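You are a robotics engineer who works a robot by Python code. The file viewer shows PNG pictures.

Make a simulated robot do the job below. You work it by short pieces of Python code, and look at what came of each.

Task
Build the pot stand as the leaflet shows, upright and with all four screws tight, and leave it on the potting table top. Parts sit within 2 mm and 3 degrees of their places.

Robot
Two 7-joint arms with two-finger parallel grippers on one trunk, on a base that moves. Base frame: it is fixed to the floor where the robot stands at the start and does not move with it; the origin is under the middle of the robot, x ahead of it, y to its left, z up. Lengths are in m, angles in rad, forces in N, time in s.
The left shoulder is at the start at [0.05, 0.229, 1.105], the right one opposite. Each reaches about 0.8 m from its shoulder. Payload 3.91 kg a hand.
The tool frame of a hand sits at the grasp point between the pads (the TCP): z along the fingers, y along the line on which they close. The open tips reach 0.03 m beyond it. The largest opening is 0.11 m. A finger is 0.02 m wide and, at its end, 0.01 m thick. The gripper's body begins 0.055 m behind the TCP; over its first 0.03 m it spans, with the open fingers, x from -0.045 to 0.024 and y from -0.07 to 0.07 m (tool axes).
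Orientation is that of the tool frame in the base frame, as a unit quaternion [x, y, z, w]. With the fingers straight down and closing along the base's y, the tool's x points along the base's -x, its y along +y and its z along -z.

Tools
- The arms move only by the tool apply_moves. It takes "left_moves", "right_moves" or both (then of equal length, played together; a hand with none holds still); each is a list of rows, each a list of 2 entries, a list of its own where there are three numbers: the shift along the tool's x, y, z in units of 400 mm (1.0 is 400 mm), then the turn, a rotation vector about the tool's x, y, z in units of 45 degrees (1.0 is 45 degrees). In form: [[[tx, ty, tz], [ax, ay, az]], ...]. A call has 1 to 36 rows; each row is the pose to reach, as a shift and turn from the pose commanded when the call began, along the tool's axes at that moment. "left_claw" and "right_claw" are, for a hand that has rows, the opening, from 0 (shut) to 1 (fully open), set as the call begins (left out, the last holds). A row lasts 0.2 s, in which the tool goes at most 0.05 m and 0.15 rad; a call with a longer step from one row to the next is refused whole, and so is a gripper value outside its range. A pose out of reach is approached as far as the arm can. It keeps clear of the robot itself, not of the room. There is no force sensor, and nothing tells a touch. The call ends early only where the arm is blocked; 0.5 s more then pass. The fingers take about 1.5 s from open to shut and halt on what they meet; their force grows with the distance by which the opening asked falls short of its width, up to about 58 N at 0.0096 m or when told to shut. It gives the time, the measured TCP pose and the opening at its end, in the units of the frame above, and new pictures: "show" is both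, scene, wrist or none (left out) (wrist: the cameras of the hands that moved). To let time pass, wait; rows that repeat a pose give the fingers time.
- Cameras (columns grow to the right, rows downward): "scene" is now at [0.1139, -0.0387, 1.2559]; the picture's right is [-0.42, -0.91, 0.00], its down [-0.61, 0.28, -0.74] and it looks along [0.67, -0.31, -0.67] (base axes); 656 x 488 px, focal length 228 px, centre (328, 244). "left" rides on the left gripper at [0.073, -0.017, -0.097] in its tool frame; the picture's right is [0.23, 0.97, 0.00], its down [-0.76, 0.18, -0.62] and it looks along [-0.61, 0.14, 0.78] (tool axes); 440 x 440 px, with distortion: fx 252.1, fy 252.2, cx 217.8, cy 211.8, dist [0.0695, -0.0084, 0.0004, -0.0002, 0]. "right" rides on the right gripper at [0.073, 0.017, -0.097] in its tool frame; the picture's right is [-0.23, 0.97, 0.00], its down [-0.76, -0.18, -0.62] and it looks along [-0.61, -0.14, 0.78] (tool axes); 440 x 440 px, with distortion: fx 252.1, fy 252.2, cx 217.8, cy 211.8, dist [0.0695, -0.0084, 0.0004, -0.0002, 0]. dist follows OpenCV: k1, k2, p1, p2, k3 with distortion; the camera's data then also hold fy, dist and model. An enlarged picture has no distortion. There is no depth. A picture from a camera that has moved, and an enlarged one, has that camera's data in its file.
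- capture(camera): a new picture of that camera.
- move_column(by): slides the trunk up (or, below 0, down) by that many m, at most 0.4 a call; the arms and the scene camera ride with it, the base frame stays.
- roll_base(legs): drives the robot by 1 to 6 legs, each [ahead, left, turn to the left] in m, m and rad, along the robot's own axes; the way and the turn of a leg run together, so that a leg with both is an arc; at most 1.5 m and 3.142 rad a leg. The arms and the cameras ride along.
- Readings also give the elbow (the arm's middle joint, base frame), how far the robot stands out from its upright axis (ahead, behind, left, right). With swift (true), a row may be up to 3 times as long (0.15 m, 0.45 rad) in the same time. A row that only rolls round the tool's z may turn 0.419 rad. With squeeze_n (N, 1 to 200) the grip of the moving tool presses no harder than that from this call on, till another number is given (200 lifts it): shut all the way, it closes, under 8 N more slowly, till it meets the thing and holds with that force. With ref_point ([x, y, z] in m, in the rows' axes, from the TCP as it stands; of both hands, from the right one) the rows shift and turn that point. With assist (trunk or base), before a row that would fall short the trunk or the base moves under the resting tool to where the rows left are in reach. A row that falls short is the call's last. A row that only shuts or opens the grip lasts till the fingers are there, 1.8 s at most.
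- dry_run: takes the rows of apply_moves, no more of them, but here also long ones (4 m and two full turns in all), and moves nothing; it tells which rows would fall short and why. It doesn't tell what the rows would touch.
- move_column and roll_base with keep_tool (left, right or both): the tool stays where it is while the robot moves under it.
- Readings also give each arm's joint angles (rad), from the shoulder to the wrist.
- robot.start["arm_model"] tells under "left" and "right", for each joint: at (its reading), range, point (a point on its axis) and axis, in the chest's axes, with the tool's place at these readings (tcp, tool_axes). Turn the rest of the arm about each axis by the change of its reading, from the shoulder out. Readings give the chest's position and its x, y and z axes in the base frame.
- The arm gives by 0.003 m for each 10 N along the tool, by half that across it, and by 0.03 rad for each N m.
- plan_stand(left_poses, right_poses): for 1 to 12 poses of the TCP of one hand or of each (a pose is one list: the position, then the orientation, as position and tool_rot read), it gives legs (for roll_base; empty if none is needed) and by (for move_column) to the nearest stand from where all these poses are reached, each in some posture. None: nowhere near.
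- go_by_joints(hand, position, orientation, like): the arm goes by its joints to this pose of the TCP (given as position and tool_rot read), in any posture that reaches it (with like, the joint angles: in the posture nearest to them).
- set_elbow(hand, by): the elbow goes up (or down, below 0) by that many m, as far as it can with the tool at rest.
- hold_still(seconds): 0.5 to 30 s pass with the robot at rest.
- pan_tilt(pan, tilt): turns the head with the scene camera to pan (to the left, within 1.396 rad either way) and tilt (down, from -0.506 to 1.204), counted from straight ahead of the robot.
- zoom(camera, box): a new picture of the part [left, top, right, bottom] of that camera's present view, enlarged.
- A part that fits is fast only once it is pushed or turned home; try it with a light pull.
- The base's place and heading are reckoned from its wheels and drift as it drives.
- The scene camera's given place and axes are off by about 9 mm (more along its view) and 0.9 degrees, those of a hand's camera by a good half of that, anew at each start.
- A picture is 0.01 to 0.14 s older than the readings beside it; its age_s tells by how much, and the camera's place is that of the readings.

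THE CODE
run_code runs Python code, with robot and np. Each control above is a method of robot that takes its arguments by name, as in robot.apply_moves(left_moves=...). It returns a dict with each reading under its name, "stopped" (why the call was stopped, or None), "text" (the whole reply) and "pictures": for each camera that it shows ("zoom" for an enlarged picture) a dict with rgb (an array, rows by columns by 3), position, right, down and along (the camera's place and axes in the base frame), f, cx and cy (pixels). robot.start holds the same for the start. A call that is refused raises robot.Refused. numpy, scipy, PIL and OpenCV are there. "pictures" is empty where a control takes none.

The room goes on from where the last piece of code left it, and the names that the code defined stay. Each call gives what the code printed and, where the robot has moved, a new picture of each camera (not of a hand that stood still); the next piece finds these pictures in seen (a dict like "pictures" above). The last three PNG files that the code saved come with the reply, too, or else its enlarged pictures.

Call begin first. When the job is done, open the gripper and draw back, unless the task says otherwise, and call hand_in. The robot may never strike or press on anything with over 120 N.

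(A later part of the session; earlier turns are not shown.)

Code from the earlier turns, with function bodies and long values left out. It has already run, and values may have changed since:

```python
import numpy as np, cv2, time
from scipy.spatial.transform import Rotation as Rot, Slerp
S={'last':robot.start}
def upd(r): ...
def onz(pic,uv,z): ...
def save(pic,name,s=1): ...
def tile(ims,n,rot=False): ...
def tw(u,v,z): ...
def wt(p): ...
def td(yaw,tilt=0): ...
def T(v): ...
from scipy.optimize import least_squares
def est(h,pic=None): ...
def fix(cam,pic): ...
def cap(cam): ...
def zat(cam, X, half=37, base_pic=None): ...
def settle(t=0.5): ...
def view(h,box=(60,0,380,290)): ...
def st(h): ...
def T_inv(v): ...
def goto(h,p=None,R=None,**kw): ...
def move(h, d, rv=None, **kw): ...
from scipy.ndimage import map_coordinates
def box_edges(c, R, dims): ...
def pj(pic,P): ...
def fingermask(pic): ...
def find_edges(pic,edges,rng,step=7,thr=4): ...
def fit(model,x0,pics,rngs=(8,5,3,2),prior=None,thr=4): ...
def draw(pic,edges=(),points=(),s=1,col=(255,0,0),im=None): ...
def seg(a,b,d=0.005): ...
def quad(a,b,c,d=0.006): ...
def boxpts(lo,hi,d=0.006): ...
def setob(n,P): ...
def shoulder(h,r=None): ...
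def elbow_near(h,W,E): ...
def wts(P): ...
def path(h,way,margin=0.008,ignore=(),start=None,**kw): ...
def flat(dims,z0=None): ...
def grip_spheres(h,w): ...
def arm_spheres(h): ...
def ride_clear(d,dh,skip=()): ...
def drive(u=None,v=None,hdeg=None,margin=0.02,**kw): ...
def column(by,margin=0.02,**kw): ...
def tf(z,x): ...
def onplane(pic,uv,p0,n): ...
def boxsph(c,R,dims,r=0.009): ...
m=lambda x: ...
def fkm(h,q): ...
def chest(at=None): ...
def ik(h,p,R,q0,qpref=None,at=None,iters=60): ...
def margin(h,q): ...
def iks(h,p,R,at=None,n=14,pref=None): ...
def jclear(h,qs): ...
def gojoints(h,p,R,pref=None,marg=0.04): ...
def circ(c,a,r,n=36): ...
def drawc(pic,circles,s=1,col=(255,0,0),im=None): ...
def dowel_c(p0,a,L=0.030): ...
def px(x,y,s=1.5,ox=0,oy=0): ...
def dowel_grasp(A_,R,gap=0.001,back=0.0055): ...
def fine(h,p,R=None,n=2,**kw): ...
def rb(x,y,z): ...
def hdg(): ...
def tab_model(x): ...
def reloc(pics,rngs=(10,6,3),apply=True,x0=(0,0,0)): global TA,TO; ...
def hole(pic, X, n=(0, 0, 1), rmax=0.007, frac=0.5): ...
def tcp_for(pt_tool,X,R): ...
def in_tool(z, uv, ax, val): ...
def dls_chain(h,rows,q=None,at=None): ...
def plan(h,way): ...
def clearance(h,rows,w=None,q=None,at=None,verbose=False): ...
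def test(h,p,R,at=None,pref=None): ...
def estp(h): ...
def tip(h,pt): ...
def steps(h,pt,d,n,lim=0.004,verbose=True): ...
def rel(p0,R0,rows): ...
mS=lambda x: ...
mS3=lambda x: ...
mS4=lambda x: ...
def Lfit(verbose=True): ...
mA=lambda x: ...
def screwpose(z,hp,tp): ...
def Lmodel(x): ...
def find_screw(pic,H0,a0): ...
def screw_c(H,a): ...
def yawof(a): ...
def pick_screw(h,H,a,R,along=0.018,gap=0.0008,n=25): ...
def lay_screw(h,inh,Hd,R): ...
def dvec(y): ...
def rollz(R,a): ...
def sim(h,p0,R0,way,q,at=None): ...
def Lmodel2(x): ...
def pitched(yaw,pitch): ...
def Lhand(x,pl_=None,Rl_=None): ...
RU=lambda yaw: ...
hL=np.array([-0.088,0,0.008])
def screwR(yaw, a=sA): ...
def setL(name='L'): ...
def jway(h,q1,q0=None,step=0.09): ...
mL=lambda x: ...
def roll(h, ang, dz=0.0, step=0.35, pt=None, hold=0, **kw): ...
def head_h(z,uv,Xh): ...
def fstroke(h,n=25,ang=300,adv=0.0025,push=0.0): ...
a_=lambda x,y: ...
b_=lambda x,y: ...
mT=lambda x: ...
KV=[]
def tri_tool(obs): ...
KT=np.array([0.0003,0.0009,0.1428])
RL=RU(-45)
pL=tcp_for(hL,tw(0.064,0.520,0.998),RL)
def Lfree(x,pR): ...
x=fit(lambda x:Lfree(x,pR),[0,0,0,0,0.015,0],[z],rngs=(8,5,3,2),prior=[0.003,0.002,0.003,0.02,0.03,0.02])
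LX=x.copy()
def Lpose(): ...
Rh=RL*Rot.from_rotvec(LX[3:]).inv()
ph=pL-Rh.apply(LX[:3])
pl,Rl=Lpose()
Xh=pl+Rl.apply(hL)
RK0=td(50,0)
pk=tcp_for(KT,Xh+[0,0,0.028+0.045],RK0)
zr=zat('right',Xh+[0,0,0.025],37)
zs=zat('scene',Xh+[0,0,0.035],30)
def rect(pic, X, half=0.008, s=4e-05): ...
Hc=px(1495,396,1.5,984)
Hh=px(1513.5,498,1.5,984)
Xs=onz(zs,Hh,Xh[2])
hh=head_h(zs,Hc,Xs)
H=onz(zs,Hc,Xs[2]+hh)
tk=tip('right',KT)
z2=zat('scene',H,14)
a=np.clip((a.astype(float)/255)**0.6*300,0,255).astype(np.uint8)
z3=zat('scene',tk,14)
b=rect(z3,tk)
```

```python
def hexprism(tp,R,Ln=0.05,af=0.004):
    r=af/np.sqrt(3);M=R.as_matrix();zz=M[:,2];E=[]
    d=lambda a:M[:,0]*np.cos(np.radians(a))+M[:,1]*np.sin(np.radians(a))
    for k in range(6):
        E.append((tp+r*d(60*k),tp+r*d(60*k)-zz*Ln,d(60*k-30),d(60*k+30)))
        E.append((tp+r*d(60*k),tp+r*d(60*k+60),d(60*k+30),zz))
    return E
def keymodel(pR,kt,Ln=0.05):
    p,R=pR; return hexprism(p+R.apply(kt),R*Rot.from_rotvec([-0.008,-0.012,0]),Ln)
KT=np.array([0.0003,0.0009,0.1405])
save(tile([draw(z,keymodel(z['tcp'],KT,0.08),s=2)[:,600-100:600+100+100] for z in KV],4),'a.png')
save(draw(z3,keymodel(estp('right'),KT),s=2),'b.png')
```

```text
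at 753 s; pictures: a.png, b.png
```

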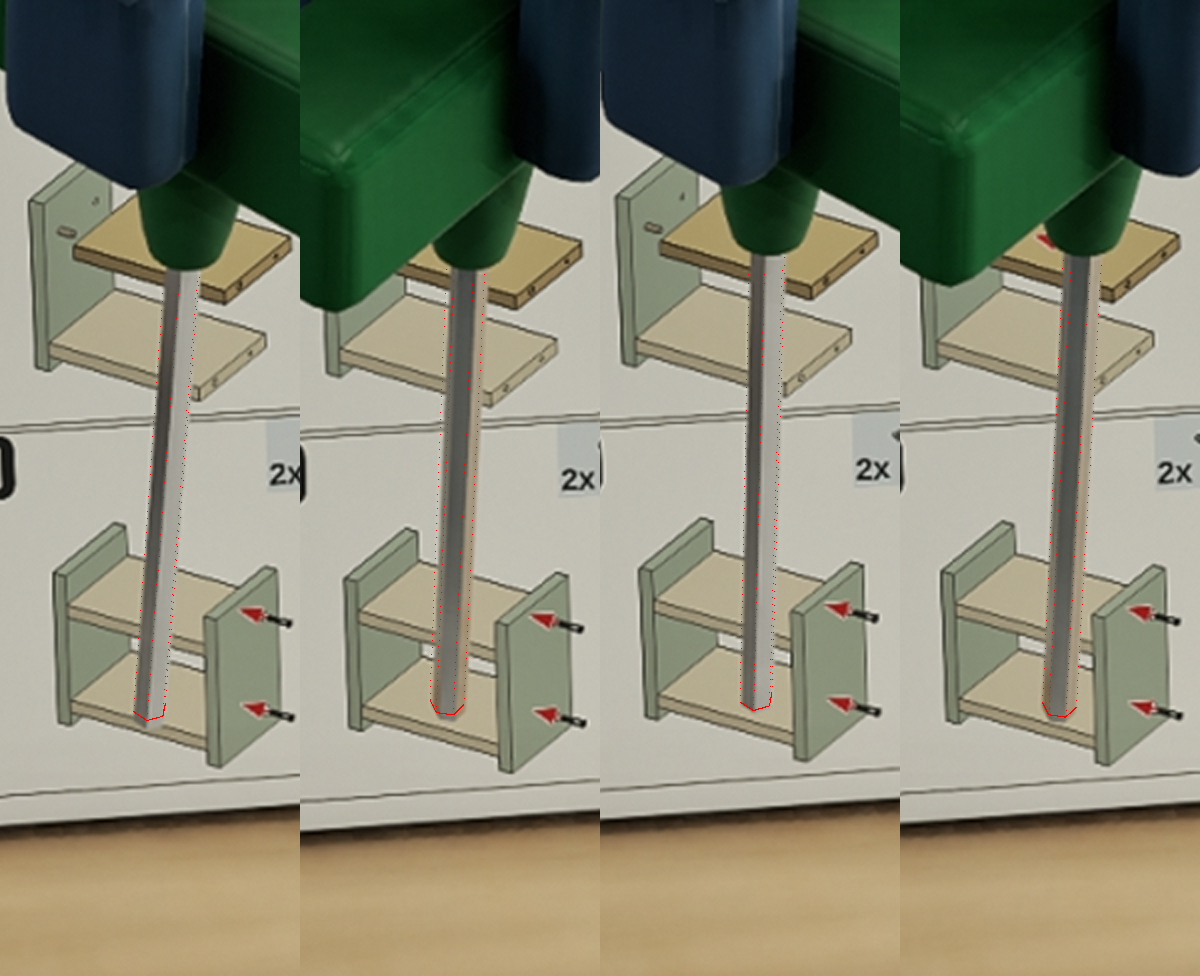

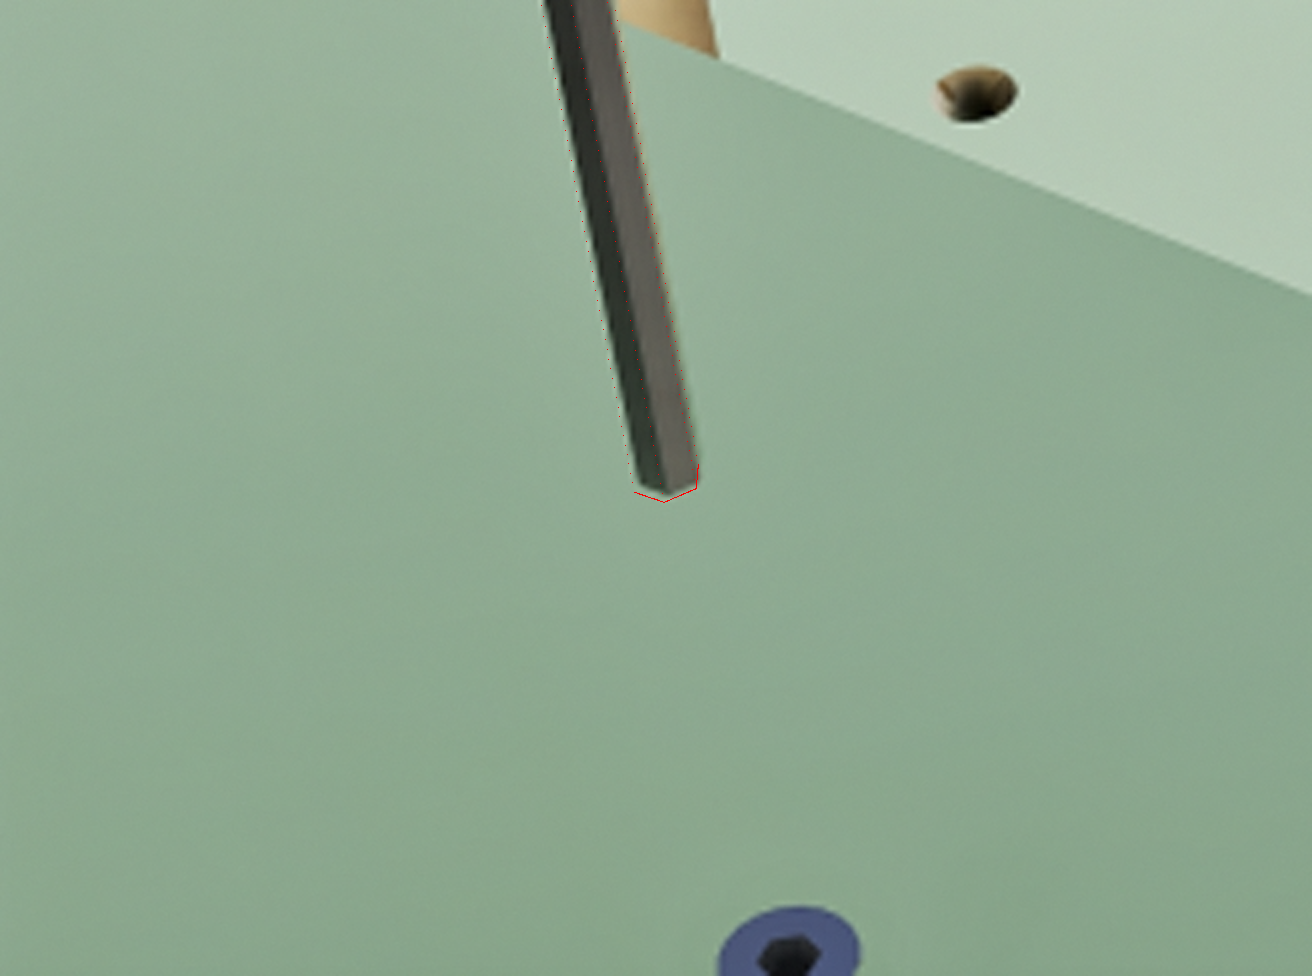

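```python
KT=np.array([0.0003,0.0009,0.141])
def keytip(z,Ln=0.02):
    pR=estp('right');t0=pR[0]+pR[1].apply(KT)
    m=lambda x:keymodel((pR[0]+T([x[0],x[1],0]),pR[1]),KT,Ln)
    x=np.zeros(2)
    for rng in (9,6,4,3):
        O=find_edges(z,m(x),rng,step=2.5,thr=4);ei=np.array([o[0] for o in O]);tt=np.array([o[1] for o in O]);q=np.array([o[2] for o in O]);n=np.array([o[3] for o in O])
        def f(x):
            E=m(x);A=np.array([e[0] for e in E]);B=np.array([e[1] for e in E]);return ((pj(z,A[ei]+(B[ei]-A[ei])*tt[:,None])-q)*n).sum(1)
        x=least_squares(f,x,loss='cauchy',f_scale=max(0.8,rng/4),x_scale=1e-3).x
    return t0+T([x[0],x[1],0]),x,m(x)
def socket(z,H,verbose=True):
    # match a disc with a dark hexagon in the rectified view; returns centre, corner angle (deg, table axes, mod 60), score
    s=0.00008;a=rect(z,H,0.009,s).astype(np.float32);G=a.mean(2);N=G.shape[0]//2;n=int(0.0046/s);g=np.arange(-n,n+1)*s;U,V=-g[:,None]+0*g,-g[None,:]+0*g[:,None]
    mask=(U**2+V**2<0.0044**2).astype(np.float32);best=(-9,)
    for an in range(0,60,2):
        d=np.max([np.abs(U*np.cos(np.radians(an+30+60*k))+V*np.sin(np.radians(an+30+60*k))) for k in range(3)],0)
        t=np.clip((d-0.002)/0.0005,-1,1).astype(np.float32)
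        c=cv2.matchTemplate(G,t,cv2.TM_CCOEFF_NORMED,mask=mask);c[~np.isfinite(c)]=-1;k=np.unravel_index(c.argmax(),c.shape)
        if c[k]>best[0]: best=(float(c[k]),an,k)
    sc,an,k=best;C=H+T([-(k[0]+n-N)*s,-(k[1]+n-N)*s,0])
    if verbose: print('socket',wt(C),'angle',an,'score %.2f'%sc)
    return C,an,sc
H,an,sc=socket(z2,H)
RK=td(an,0)
fine('right',tcp_for(KT,H+[0,0,0.006],RK),RK)
z=zat('scene',H+[0,0,0.004],14); tk,dx,E=keytip(z); print(wt(tk),dx); H,an,sc=socket(z,H)
save(draw(z,E,[H],s=2),'a.png')
```

```text
socket [0.064  0.5192 1.0286] angle 24 score 0.98
right uvz [0.064  0.5181 1.1763] z [ 0.001 -0.001 -1.   ] y [-0.411  0.912 -0.001] w 0.021 q [ 1.81  0.29 -1.55  1.42 -1.36  1.7  -2.41] elb [-0.07  0.25  1.33]
[0.064  0.5188 1.0356] [0.0009 0.0001]
socket [0.0641 0.5191 1.0286] angle 28 score 0.91
at 755 s; pictures: scene, right, a.png
```

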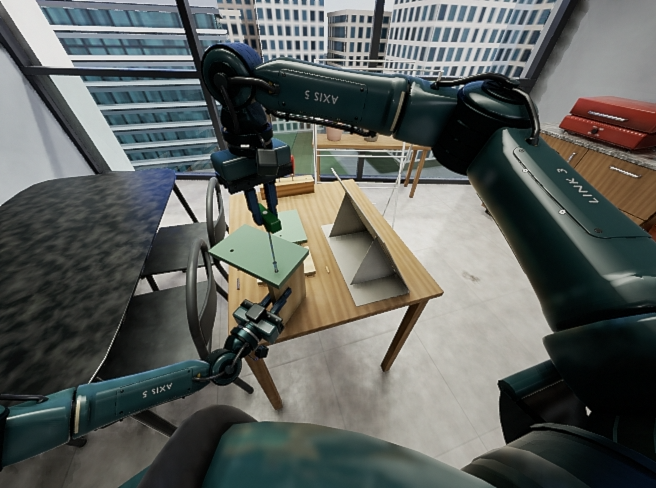

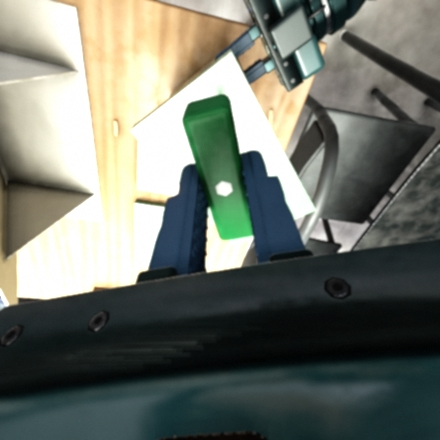

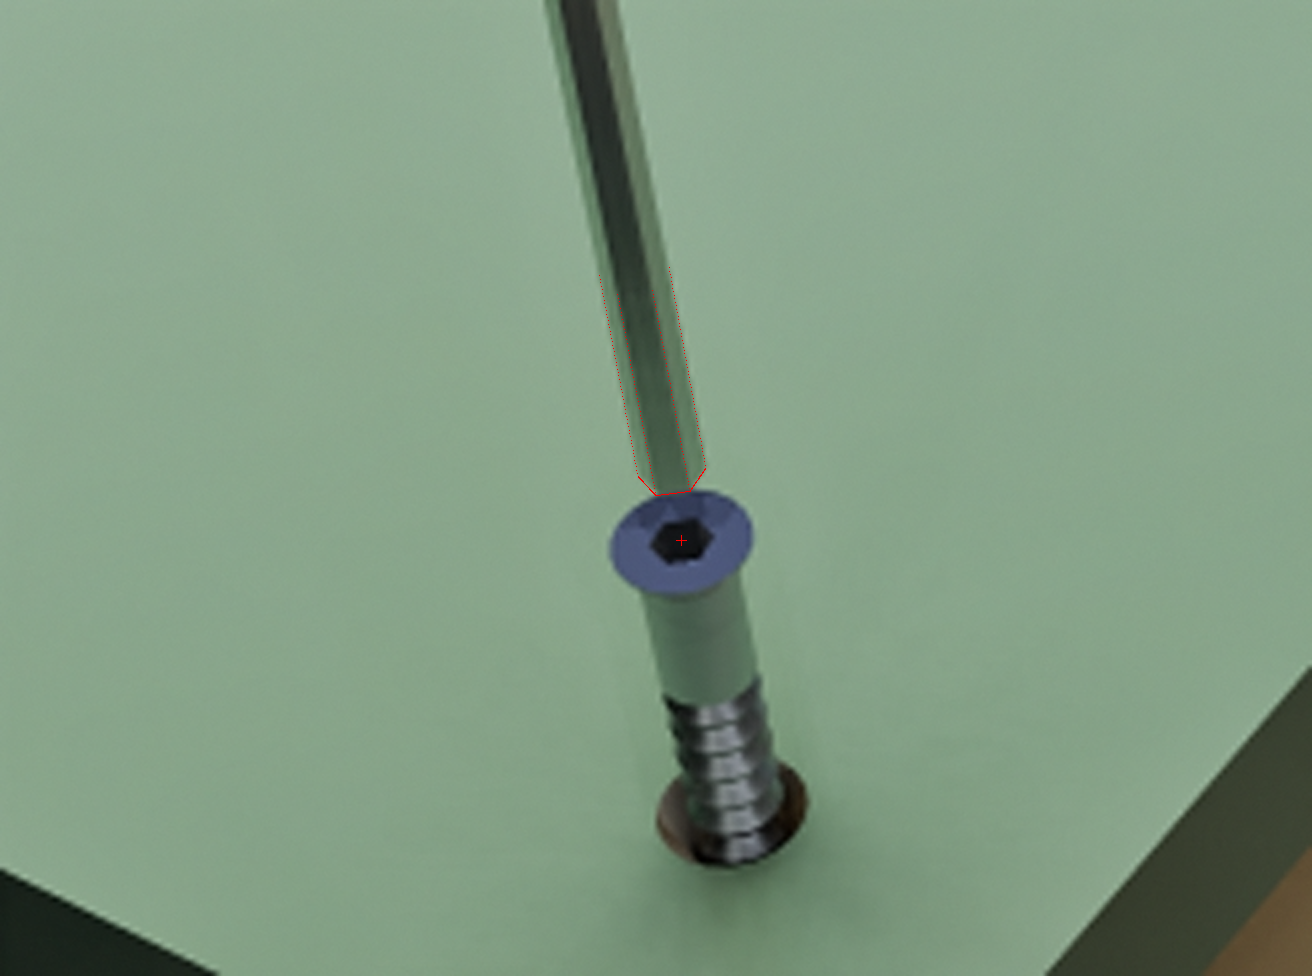

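```python
H=np.array(H); d=T_inv(H-tk)
move('right',[d[0],d[1],-0.005],quiet=True,hold=1)
z=zat('scene',H+[0,0,0.002],14); tk,dx,E=keytip(z); print(wt(tk),dx,wt(H)); ims=[draw(z,E,[H],s=2)[300:700,450:900]]
for i in range(3):
    move('right',[0,0,-0.002],quiet=True,hold=1); z=zat('scene',H+[0,0,0.002],14); print(wt(tip('right',KT))); ims.append(draw(z,keymodel(estp('right'),KT,0.02),[H],s=2)[300:700,450:900])
save(tile(ims,4),'a.png')
```

```text
[0.0639 0.5199 1.0305] [ 0.001  -0.0002] [0.0641 0.5191 1.0286]
[0.0641 0.5195 1.0286]
[0.0643 0.5195 1.0272]
[0.0638 0.5196 1.0271]
at 757 s; pictures: scene, right, a.png
```

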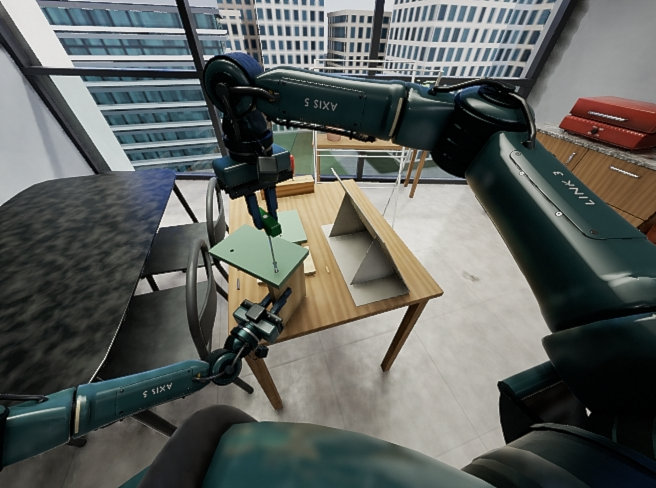

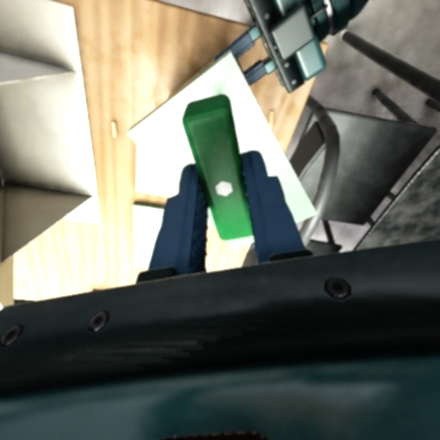

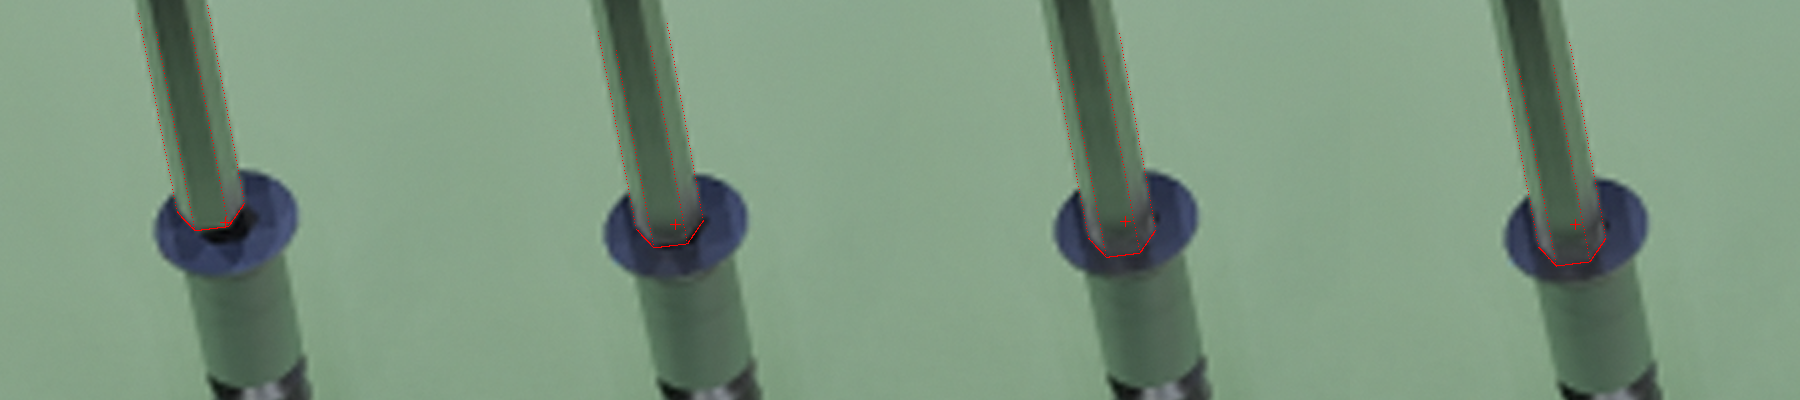

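```python
def kview(X=None):
    X=H if X is None else X
    z=zat('scene',X+[0,0,0.002],14); a=cv2.resize(z['rgb'][190:330,268:408],None,fx=3.5,fy=3.5,interpolation=cv2.INTER_CUBIC)
    return np.clip((a/255.)**0.7*290,0,255).astype(np.uint8)
ims=[kview()]
for d in ([0,-0.0008,0],[0,-0.0008,0],[-0.0008,0,0]):
    move('right',d,quiet=True,hold=1); print(wt(tip('right',KT))); ims.append(kview())
save(tile(ims,4),'a.png')
```

```text
[0.0636 0.5186 1.0269]
[0.0636 0.5186 1.0269]
[0.0635 0.5185 1.0272]
at 758 s; pictures: scene, left, a.png
```

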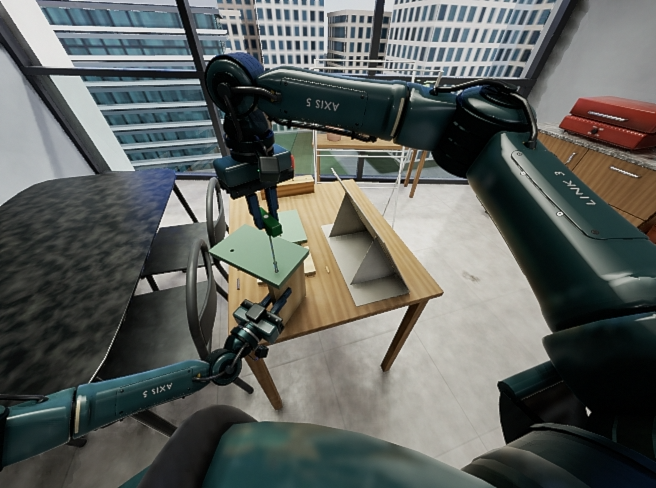

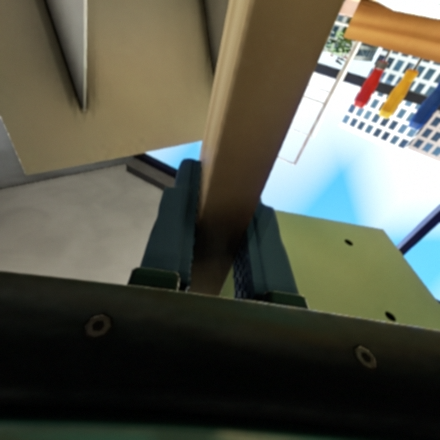

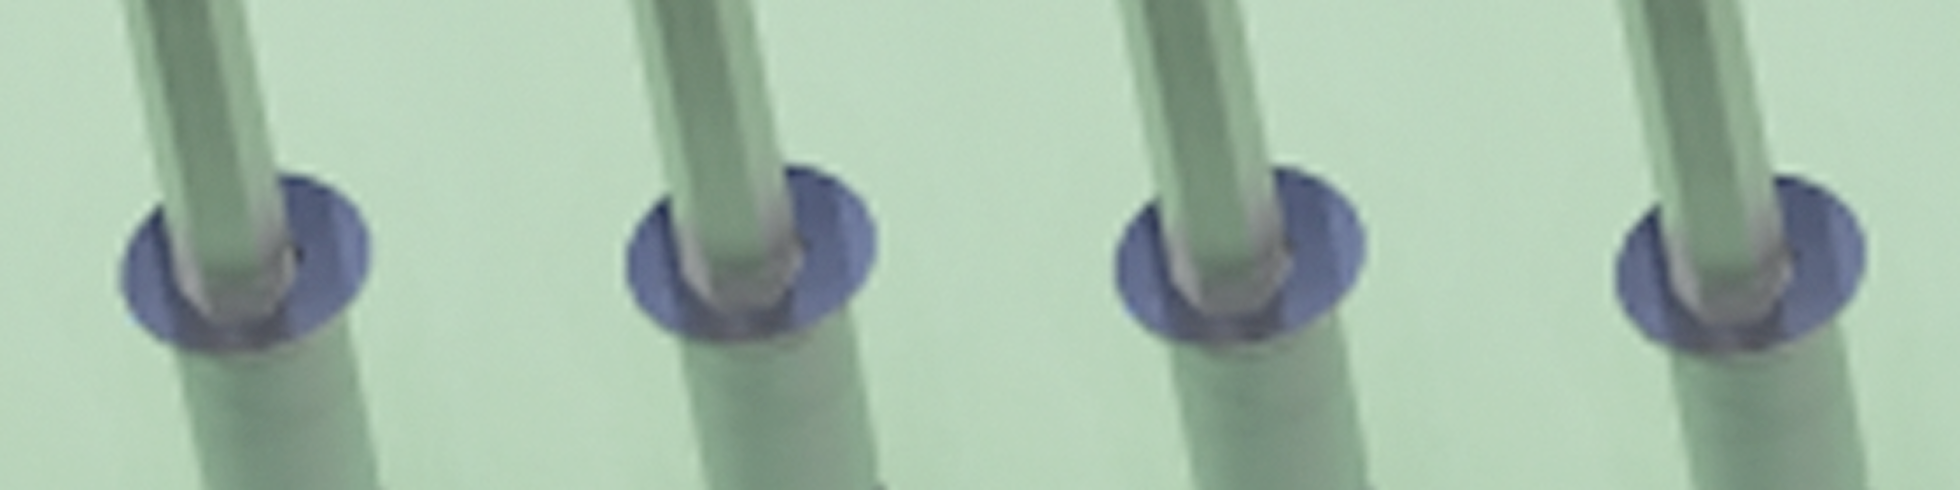

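```python
KT=np.array([0.0003,0.0009,0.1395])
move('right',[0,0.001,0.010],quiet=True,hold=1)
def aim(H,dz=0.002,n=3,tol=0.0003,R=None):
    for i in range(n):
        z=zat('scene',H+[0,0,0.002],14); tk,dx,E=keytip(z); d=T_inv(H+[0,0,dz]-tk); print('  aim',(d*1e3).round(1),(dx*1e3).round(1))
        if np.abs(d[:2]).max()<tol and abs(d[2])<0.001: break
        move('right',d,quiet=True,hold=1)
z=zat('scene',H+[0,0,0.002],14);H,an,sc=socket(z,H)
aim(H,0.002,4)
ims=[kview()]
for i in range(3):
    move('right',[0,0,-0.002],quiet=True,hold=1); print(wt(tip('right',KT))); ims.append(kview())
save(tile(ims,4),'a.png')
```

```text
socket [0.0641 0.519  1.0286] angle 26 score 0.92
  aim [ 2.5 -0.1 -5.8] [-1.5  0.2]
  aim [-1.1 -0.1 -0.3] [-0.7  0.5]
  aim [ 0.6  0.4 -0.3] [-1.4  0.6]
  aim [-1.1 -0.3  1.1] [-0.6  0.7]
[0.0647 0.5186 1.0285]
[0.0652 0.519  1.0276]
[0.0653 0.5188 1.0259]
at 763 s; pictures: scene, a.png
```

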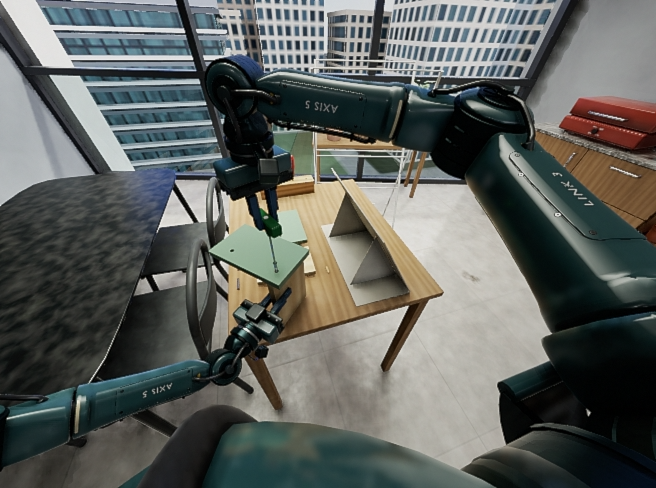

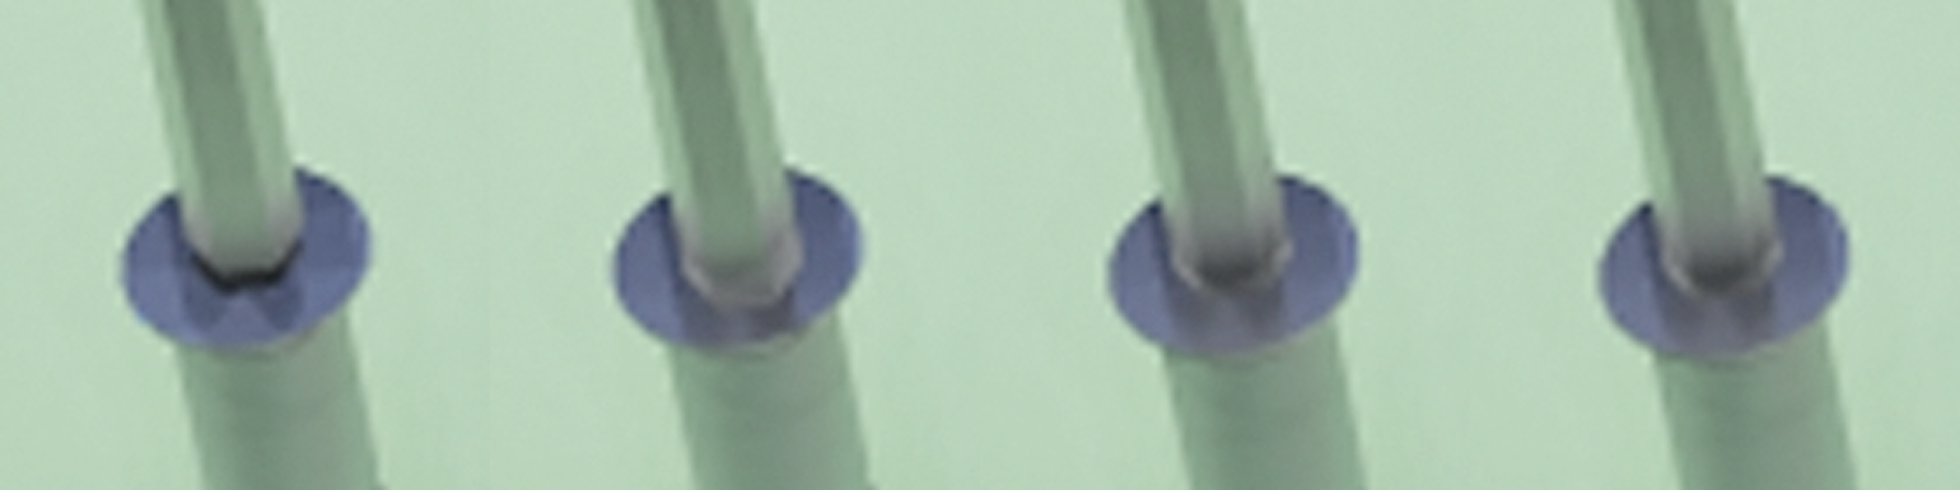

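```python
for i in range(2):
    move('right',[0,0,-0.0015],quiet=True,hold=1); print(wt(tip('right',KT)))
ims=[kview()]
for i in range(3):
    roll('right',np.radians(100),dz=0.003*100/360,step=0.3,pt=KT,hold=1); print(wt(tip('right',KT)),S['last']['right_joint angles'][6]); ims.append(kview())
save(tile(ims,4),'a.png'); st('left'); st('right')
```

```text
[0.065  0.5191 1.0256]
[0.0645 0.5192 1.0257]
[0.0655 0.5185 1.0253] -0.688
[0.0653 0.5181 1.0243] 1.016
[0.0649 0.5183 1.0233] 2.695
left uvz [0.0592 0.5256 0.9099] z [ 0.702 -0.712  0.021] y [0.712 0.702 0.003] w 0.0177 q [ 0.86  0.46 -1.81  1.5  -1.42 -0.74  2.44] elb [-0.15  0.9   1.06]
right uvz [0.0655 0.5191 1.1627] z [ 0.006 -0.003 -1.   ] y [-0.996  0.093 -0.006] w 0.021 q [ 2.12  0.21 -2.04  1.44 -0.99  1.35  2.7 ] elb [-0.1   0.28  1.4 ]
at 769 s; pictures: scene, right, a.png
```

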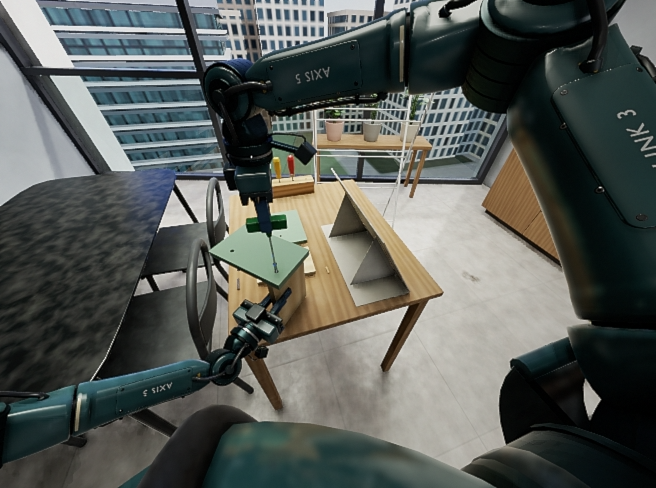

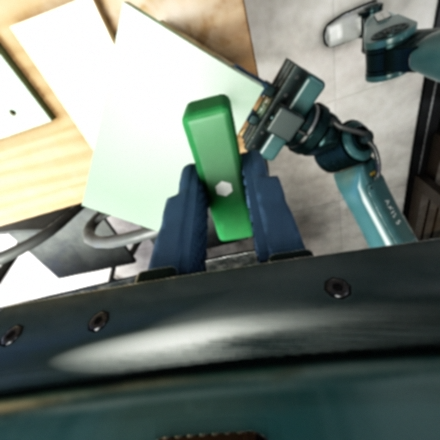

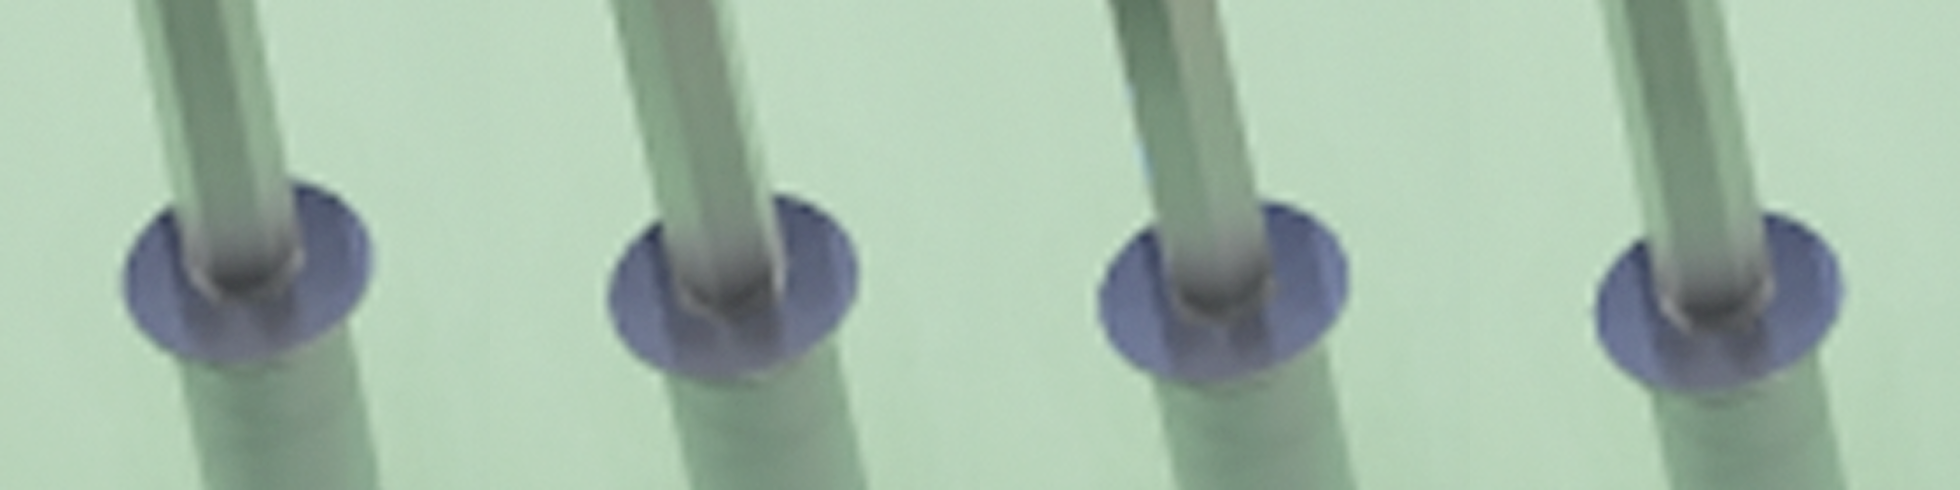

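```python
def zrows(h,dz,n=2,hold=1):
    rows=[[[0,0,dz*(i+1)/n/0.4],[0,0,0]] for i in range(n)];rows+=rows[-1:]*hold
    return upd(robot.apply_moves(**{h+'_moves':rows}))
def kz(n=1): return wt(tip('right',KT))
z0=kz(); zrows('right',-0.012); print('up',kz())
roll('right',-np.radians(300),step=0.4,pt=KT,hold=1); print('back',kz(),S['last']['right_joint angles'][6])
H=tw(0.0641,0.519,1.0286-0.0024)
z=zat('scene',H+[0,0,0.002],14);H,an,sc=socket(z,H); tk,dx,E=keytip(z); print(wt(tk),dx)
R=est('right')[1]; xx=T_inv(R.apply([1,0,0])); print('key angle',np.degrees(np.arctan2(xx[1],xx[0]))%60)
ims=[kview()]
zrows('right',0.012,4); print('down',kz(),z0); ims.append(kview())
save(tile(ims,4),'a.png')
```

```text
up [0.064  0.5183 1.0311]
back [0.0647 0.5188 1.0317] -2.41
socket [0.0636 0.5194 1.0262] angle 30 score 0.90
[0.0641 0.5194 1.0317] [-0.0007  0.0006]
key angle 24.05755877981892
down [0.0649 0.5186 1.0234] [0.0649 0.5183 1.0233]
at 774 s; pictures: scene, right, a.png
```

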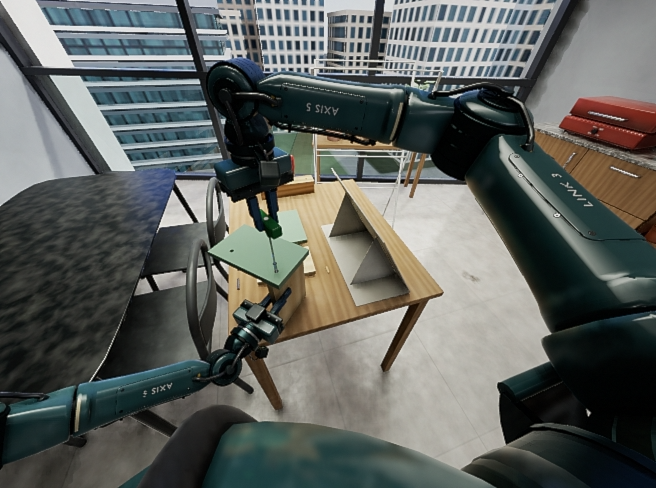

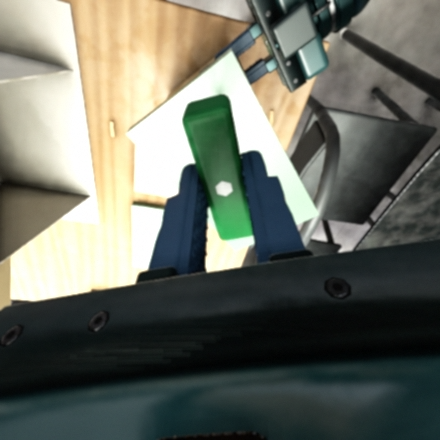

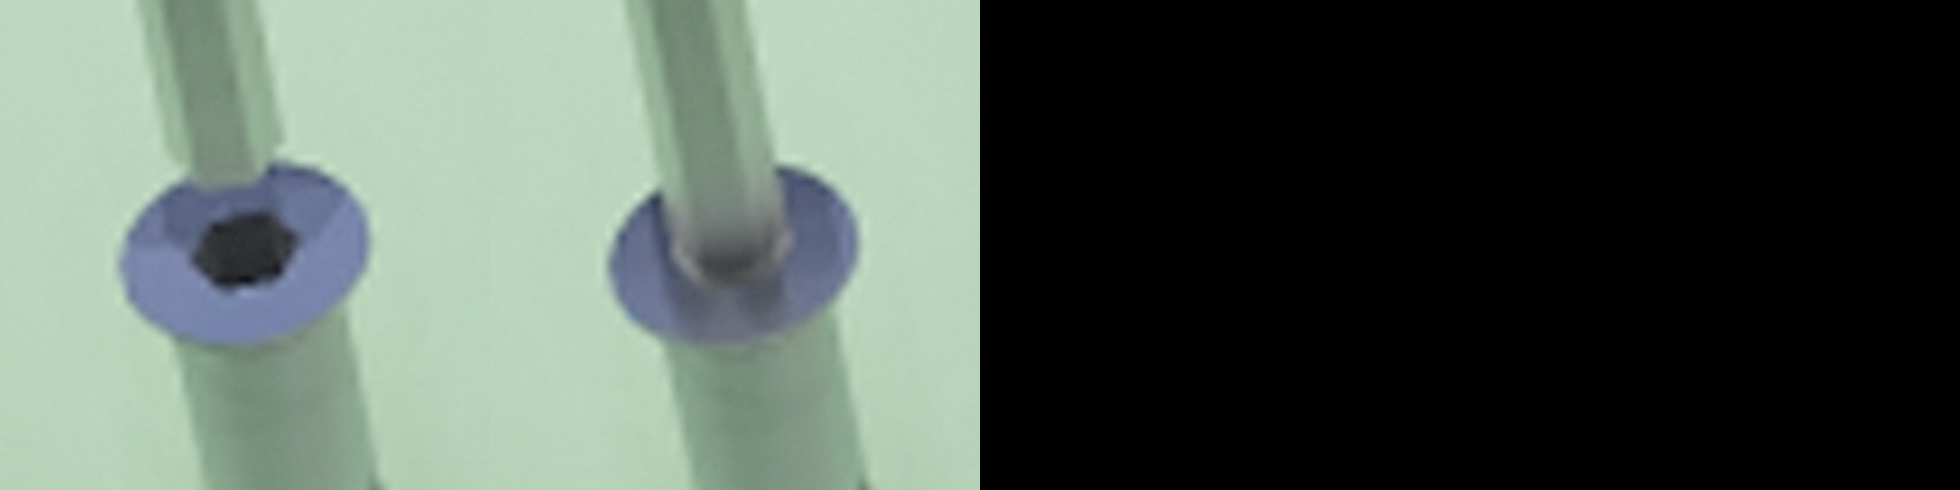

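```python
def yawof(h='right'):
    xx=T_inv(estp(h)[1].apply([-1,0,0])); return np.degrees(np.arctan2(xx[1],xx[0]))
def wrap(a): return (a+180)%360-180
def turn(deg,step=0.3):
    y0=yawof(); r=roll('right',np.radians(deg),dz=0.003*deg/360,step=step,pt=KT,hold=1); y1=yawof()
    return wrap(y1-(y0-deg)),r
def reenter(deg=300,up=0.012):
    z0=kz(); zrows('right',-up); roll('right',-np.radians(deg),step=0.4,pt=KT,hold=1); zrows('right',up,4); z1=kz()
    return z1[2]-z0[2]
def ratchet(n,deg=300):
    for i in range(n):
        z0=kz(); lag,r=turn(deg); z1=kz(); l=wt(estp('left')[0]); ly=yawof2('left')
        print(i,'tip',z1,'adv %.1f'%((z0[2]-z1[2])*1e3),'lag %.1f'%lag,'q7',S['last']['right_joint angles'][6],'left',l,round(ly,1),end=' ')
        if r['stopped'] or lag>3 or z0[2]-z1[2]<0.0012*deg/300: print('STOP');return False
        e=reenter(deg); print('re %.1f'%(e*1e3))
        if e>0.0014: print('NOT IN');return False
    return True
def yawof2(h):
    xx=T_inv(estp(h)[1].apply([0,0,1])); return np.degrees(np.arctan2(xx[1],xx[0]))
ratchet(7)
H=tip('right',KT)+[0,0,0.003]
z=zat('scene',H,20); save(z,'a.png',1.5); st('right')
```

```text
0 tip [0.0642 0.518  1.0206] adv 2.8 lag 0.2 q7 2.705 left [0.0593 0.5245 0.9082] -45.3 re 0.1
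1 tip [0.0641 0.5184 1.0185] adv 2.2 lag 0.5 q7 2.721 left [0.0591 0.5247 0.9085] -45.2 re -0.3
2 tip [0.0643 0.5187 1.0161] adv 2.1 lag 0.6 q7 2.726 left [0.0596 0.5255 0.9087] -45.4 re -0.7
3 tip [0.0641 0.5182 1.0138] adv 1.6 lag 0.2 q7 2.749 left [0.0589 0.5251 0.9087] -45.9 re -0.4
4 tip [0.0633 0.5177 1.0105] adv 2.9 lag 0.7 q7 2.759 left [0.0587 0.5243 0.9087] -45.9 re -0.0
5 tip [0.0635 0.518  1.009 ] adv 1.5 lag 1.0 q7 2.77 left [0.0587 0.5246 0.9085] -46.1 re 0.2
6 tip [0.0641 0.518  1.0063] adv 2.9 lag 0.8 q7 2.784 left [0.0586 0.5247 0.9082] -46.0 re 0.5
right uvz [0.0642 0.518  1.1462] z [ 0.004  0.001 -1.   ] y [-0.422  0.906 -0.001] w 0.021 q [ 1.68  0.29 -1.46  1.45 -1.48  1.72 -2.4 ] elb [-0.07  0.25  1.29]
at 842 s; pictures: scene, right, left, a.png
```

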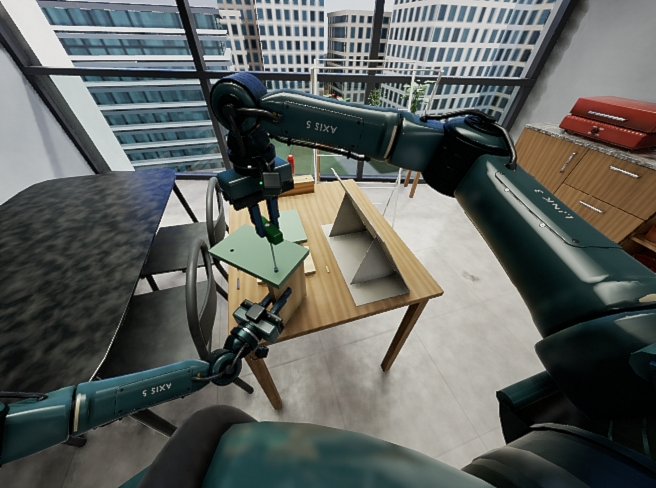

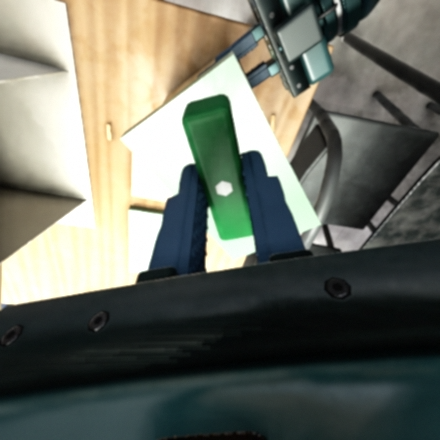

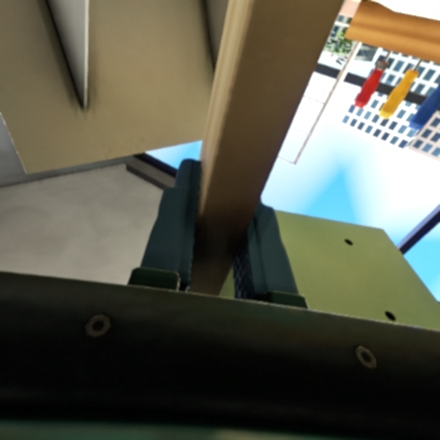

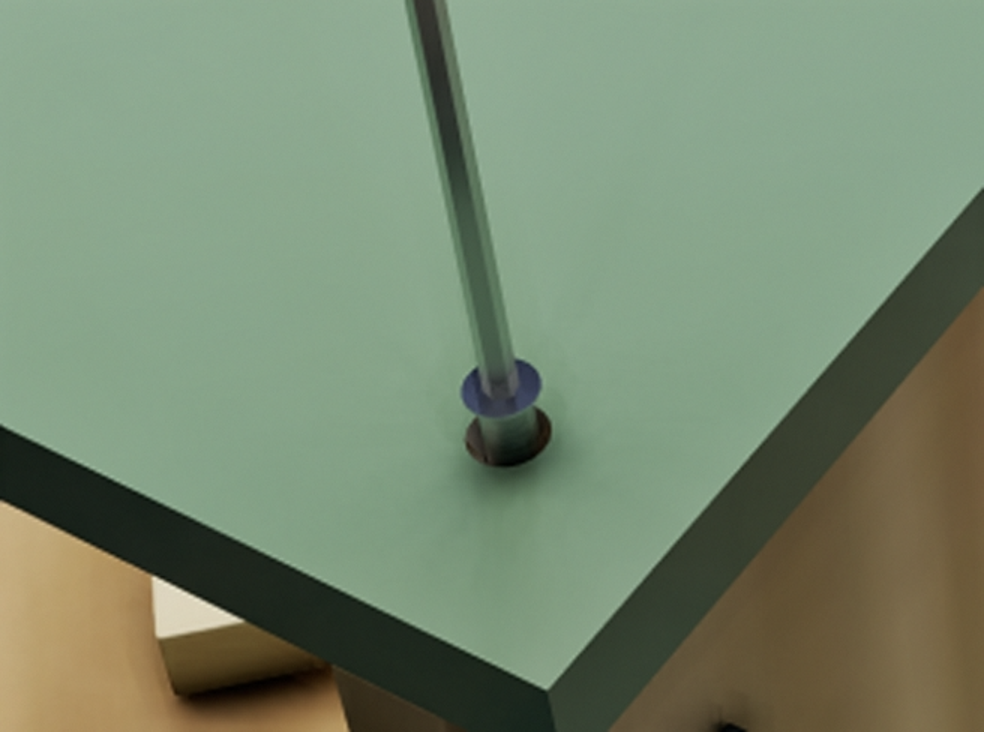

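```python
ratchet(2)
def yaws(n=3):
    return np.mean([yawof() for i in range(n)]),np.mean([yawof2('left') for i in range(n)])
print(yaws(), [round(yawof(),2) for i in range(4)])
H=tip('right',KT)+[0,0,0.003]
z=zat('scene',H,14); save(z,'a.png',1.5); st('right')
```

```text
0 tip [0.0639 0.5185 1.0047] adv 2.0 lag 0.8 q7 2.789 left [0.0589 0.5244 0.9089] -46.2 re -0.0
1 tip [0.0638 0.518  1.0019] adv 2.8 lag 1.3 q7 2.791 left [0.0591 0.5244 0.9083] -46.5 re 0.3
(np.float64(25.332684829115426), np.float64(-45.76537895672225)) [np.float64(25.33), np.float64(25.33), np.float64(25.33), np.float64(25.33)]
right uvz [0.0641 0.5183 1.1418] z [ 0.005 -0.002 -1.   ] y [-0.428  0.904 -0.004] w 0.021 q [ 1.65  0.29 -1.44  1.46 -1.52  1.74 -2.41] elb [-0.07  0.25  1.28]
at 861 s; pictures: scene, right, a.png
```

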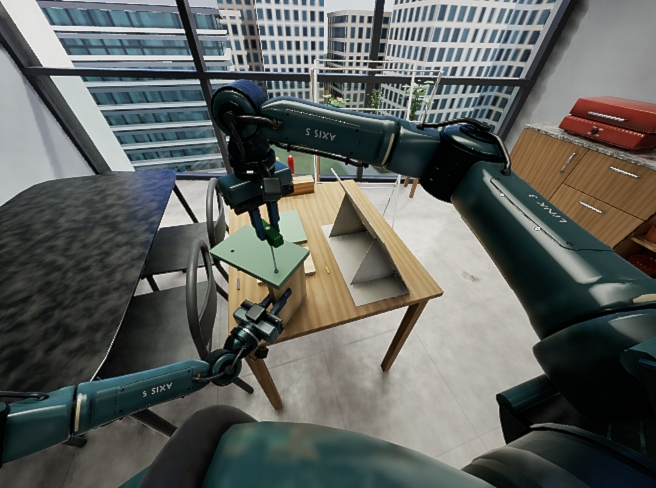

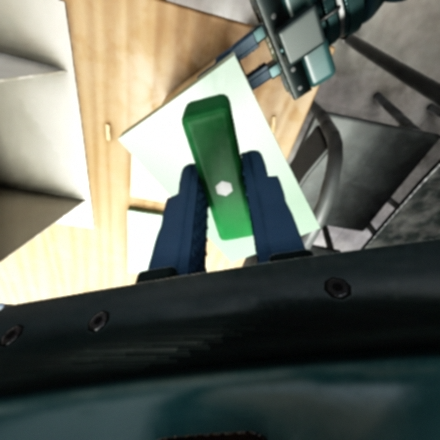

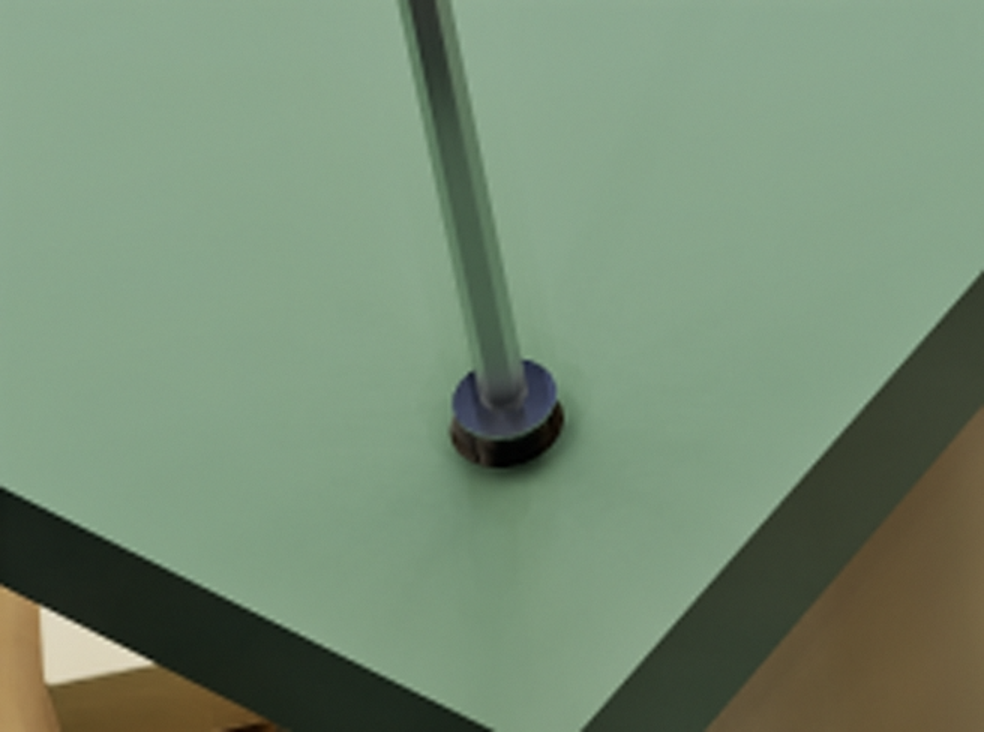

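```python
YC=24.2
def creep(total,step=30,lim=3.0):
    global YC
    done=0
    while done<total-1e-6:
        r=roll('right',np.radians(step),dz=0.003*step/360,step=0.2,pt=KT,hold=1); YC-=step; done+=step
        lag=wrap(yawof()-YC); print(done,'lag %.1f'%lag,'left %.1f'%yawof2('left'),'tip z',kz()[2],'w',r['right_grip_width'],r['left_grip_width'])
        if lag>lim or r['stopped']: return done,True
    return done,False
d,hit=creep(300,50)
if not hit:
    print('re',reenter(300)); YC+=300
    ims=[kview(tip('right',KT)+[0,0,0.003])]
    d,hit=creep(300,20)
ims.append(kview(tip('right',KT)+[0,0,0.003])); save(tile(ims,2),'a.png')
```

```text
50 lag 1.9 left -46.2 tip z 1.0012652903910013 w 0.021 0.0177
100 lag 1.8 left -46.4 tip z 1.0015295240519602 w 0.021 0.0177
150 lag 2.0 left -46.6 tip z 1.000626587591952 w 0.021 0.0177
200 lag 2.1 left -46.6 tip z 1.000330521992742 w 0.021 0.0177
250 lag 2.0 left -46.6 tip z 0.999941824695382 w 0.021 0.0177
300 lag 1.9 left -46.7 tip z 0.9992180396707957 w 0.0211 0.0177
re 4.077124998491666e-05
20 lag 1.9 left -46.4 tip z 0.9990013110907872 w 0.021 0.0177
40 lag 2.0 left -46.6 tip z 0.999070865492395 w 0.021 0.0177
60 lag 1.8 left -46.7 tip z 0.9988078477083125 w 0.021 0.0177
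80 lag 2.2 left -46.7 tip z 0.9989300741434463 w 0.021 0.0177
100 lag 2.2 left -46.8 tip z 0.9986328615336136 w 0.0211 0.0177
120 lag 2.2 left -46.9 tip z 0.9978844455917286 w 0.0211 0.0177
140 lag 2.0 left -46.8 tip z 0.99772606300839 w 0.0211 0.0177
160 lag 2.2 left -46.9 tip z 0.9976880320242411 w 0.0211 0.0177
180 lag 2.1 left -46.9 tip z 0.9974273189526237 w 0.0211 0.0177
200 lag 2.0 left -46.9 tip z 0.9972708874043578 w 0.0211 0.0177
220 lag 2.2 left -46.8 tip z 0.9968756391945388 w 0.0211 0.0177
240 lag 4.1 left -48.0 tip z 0.996992535195666 w 0.021 0.0177
at 885 s; pictures: scene, right, left, a.png
```

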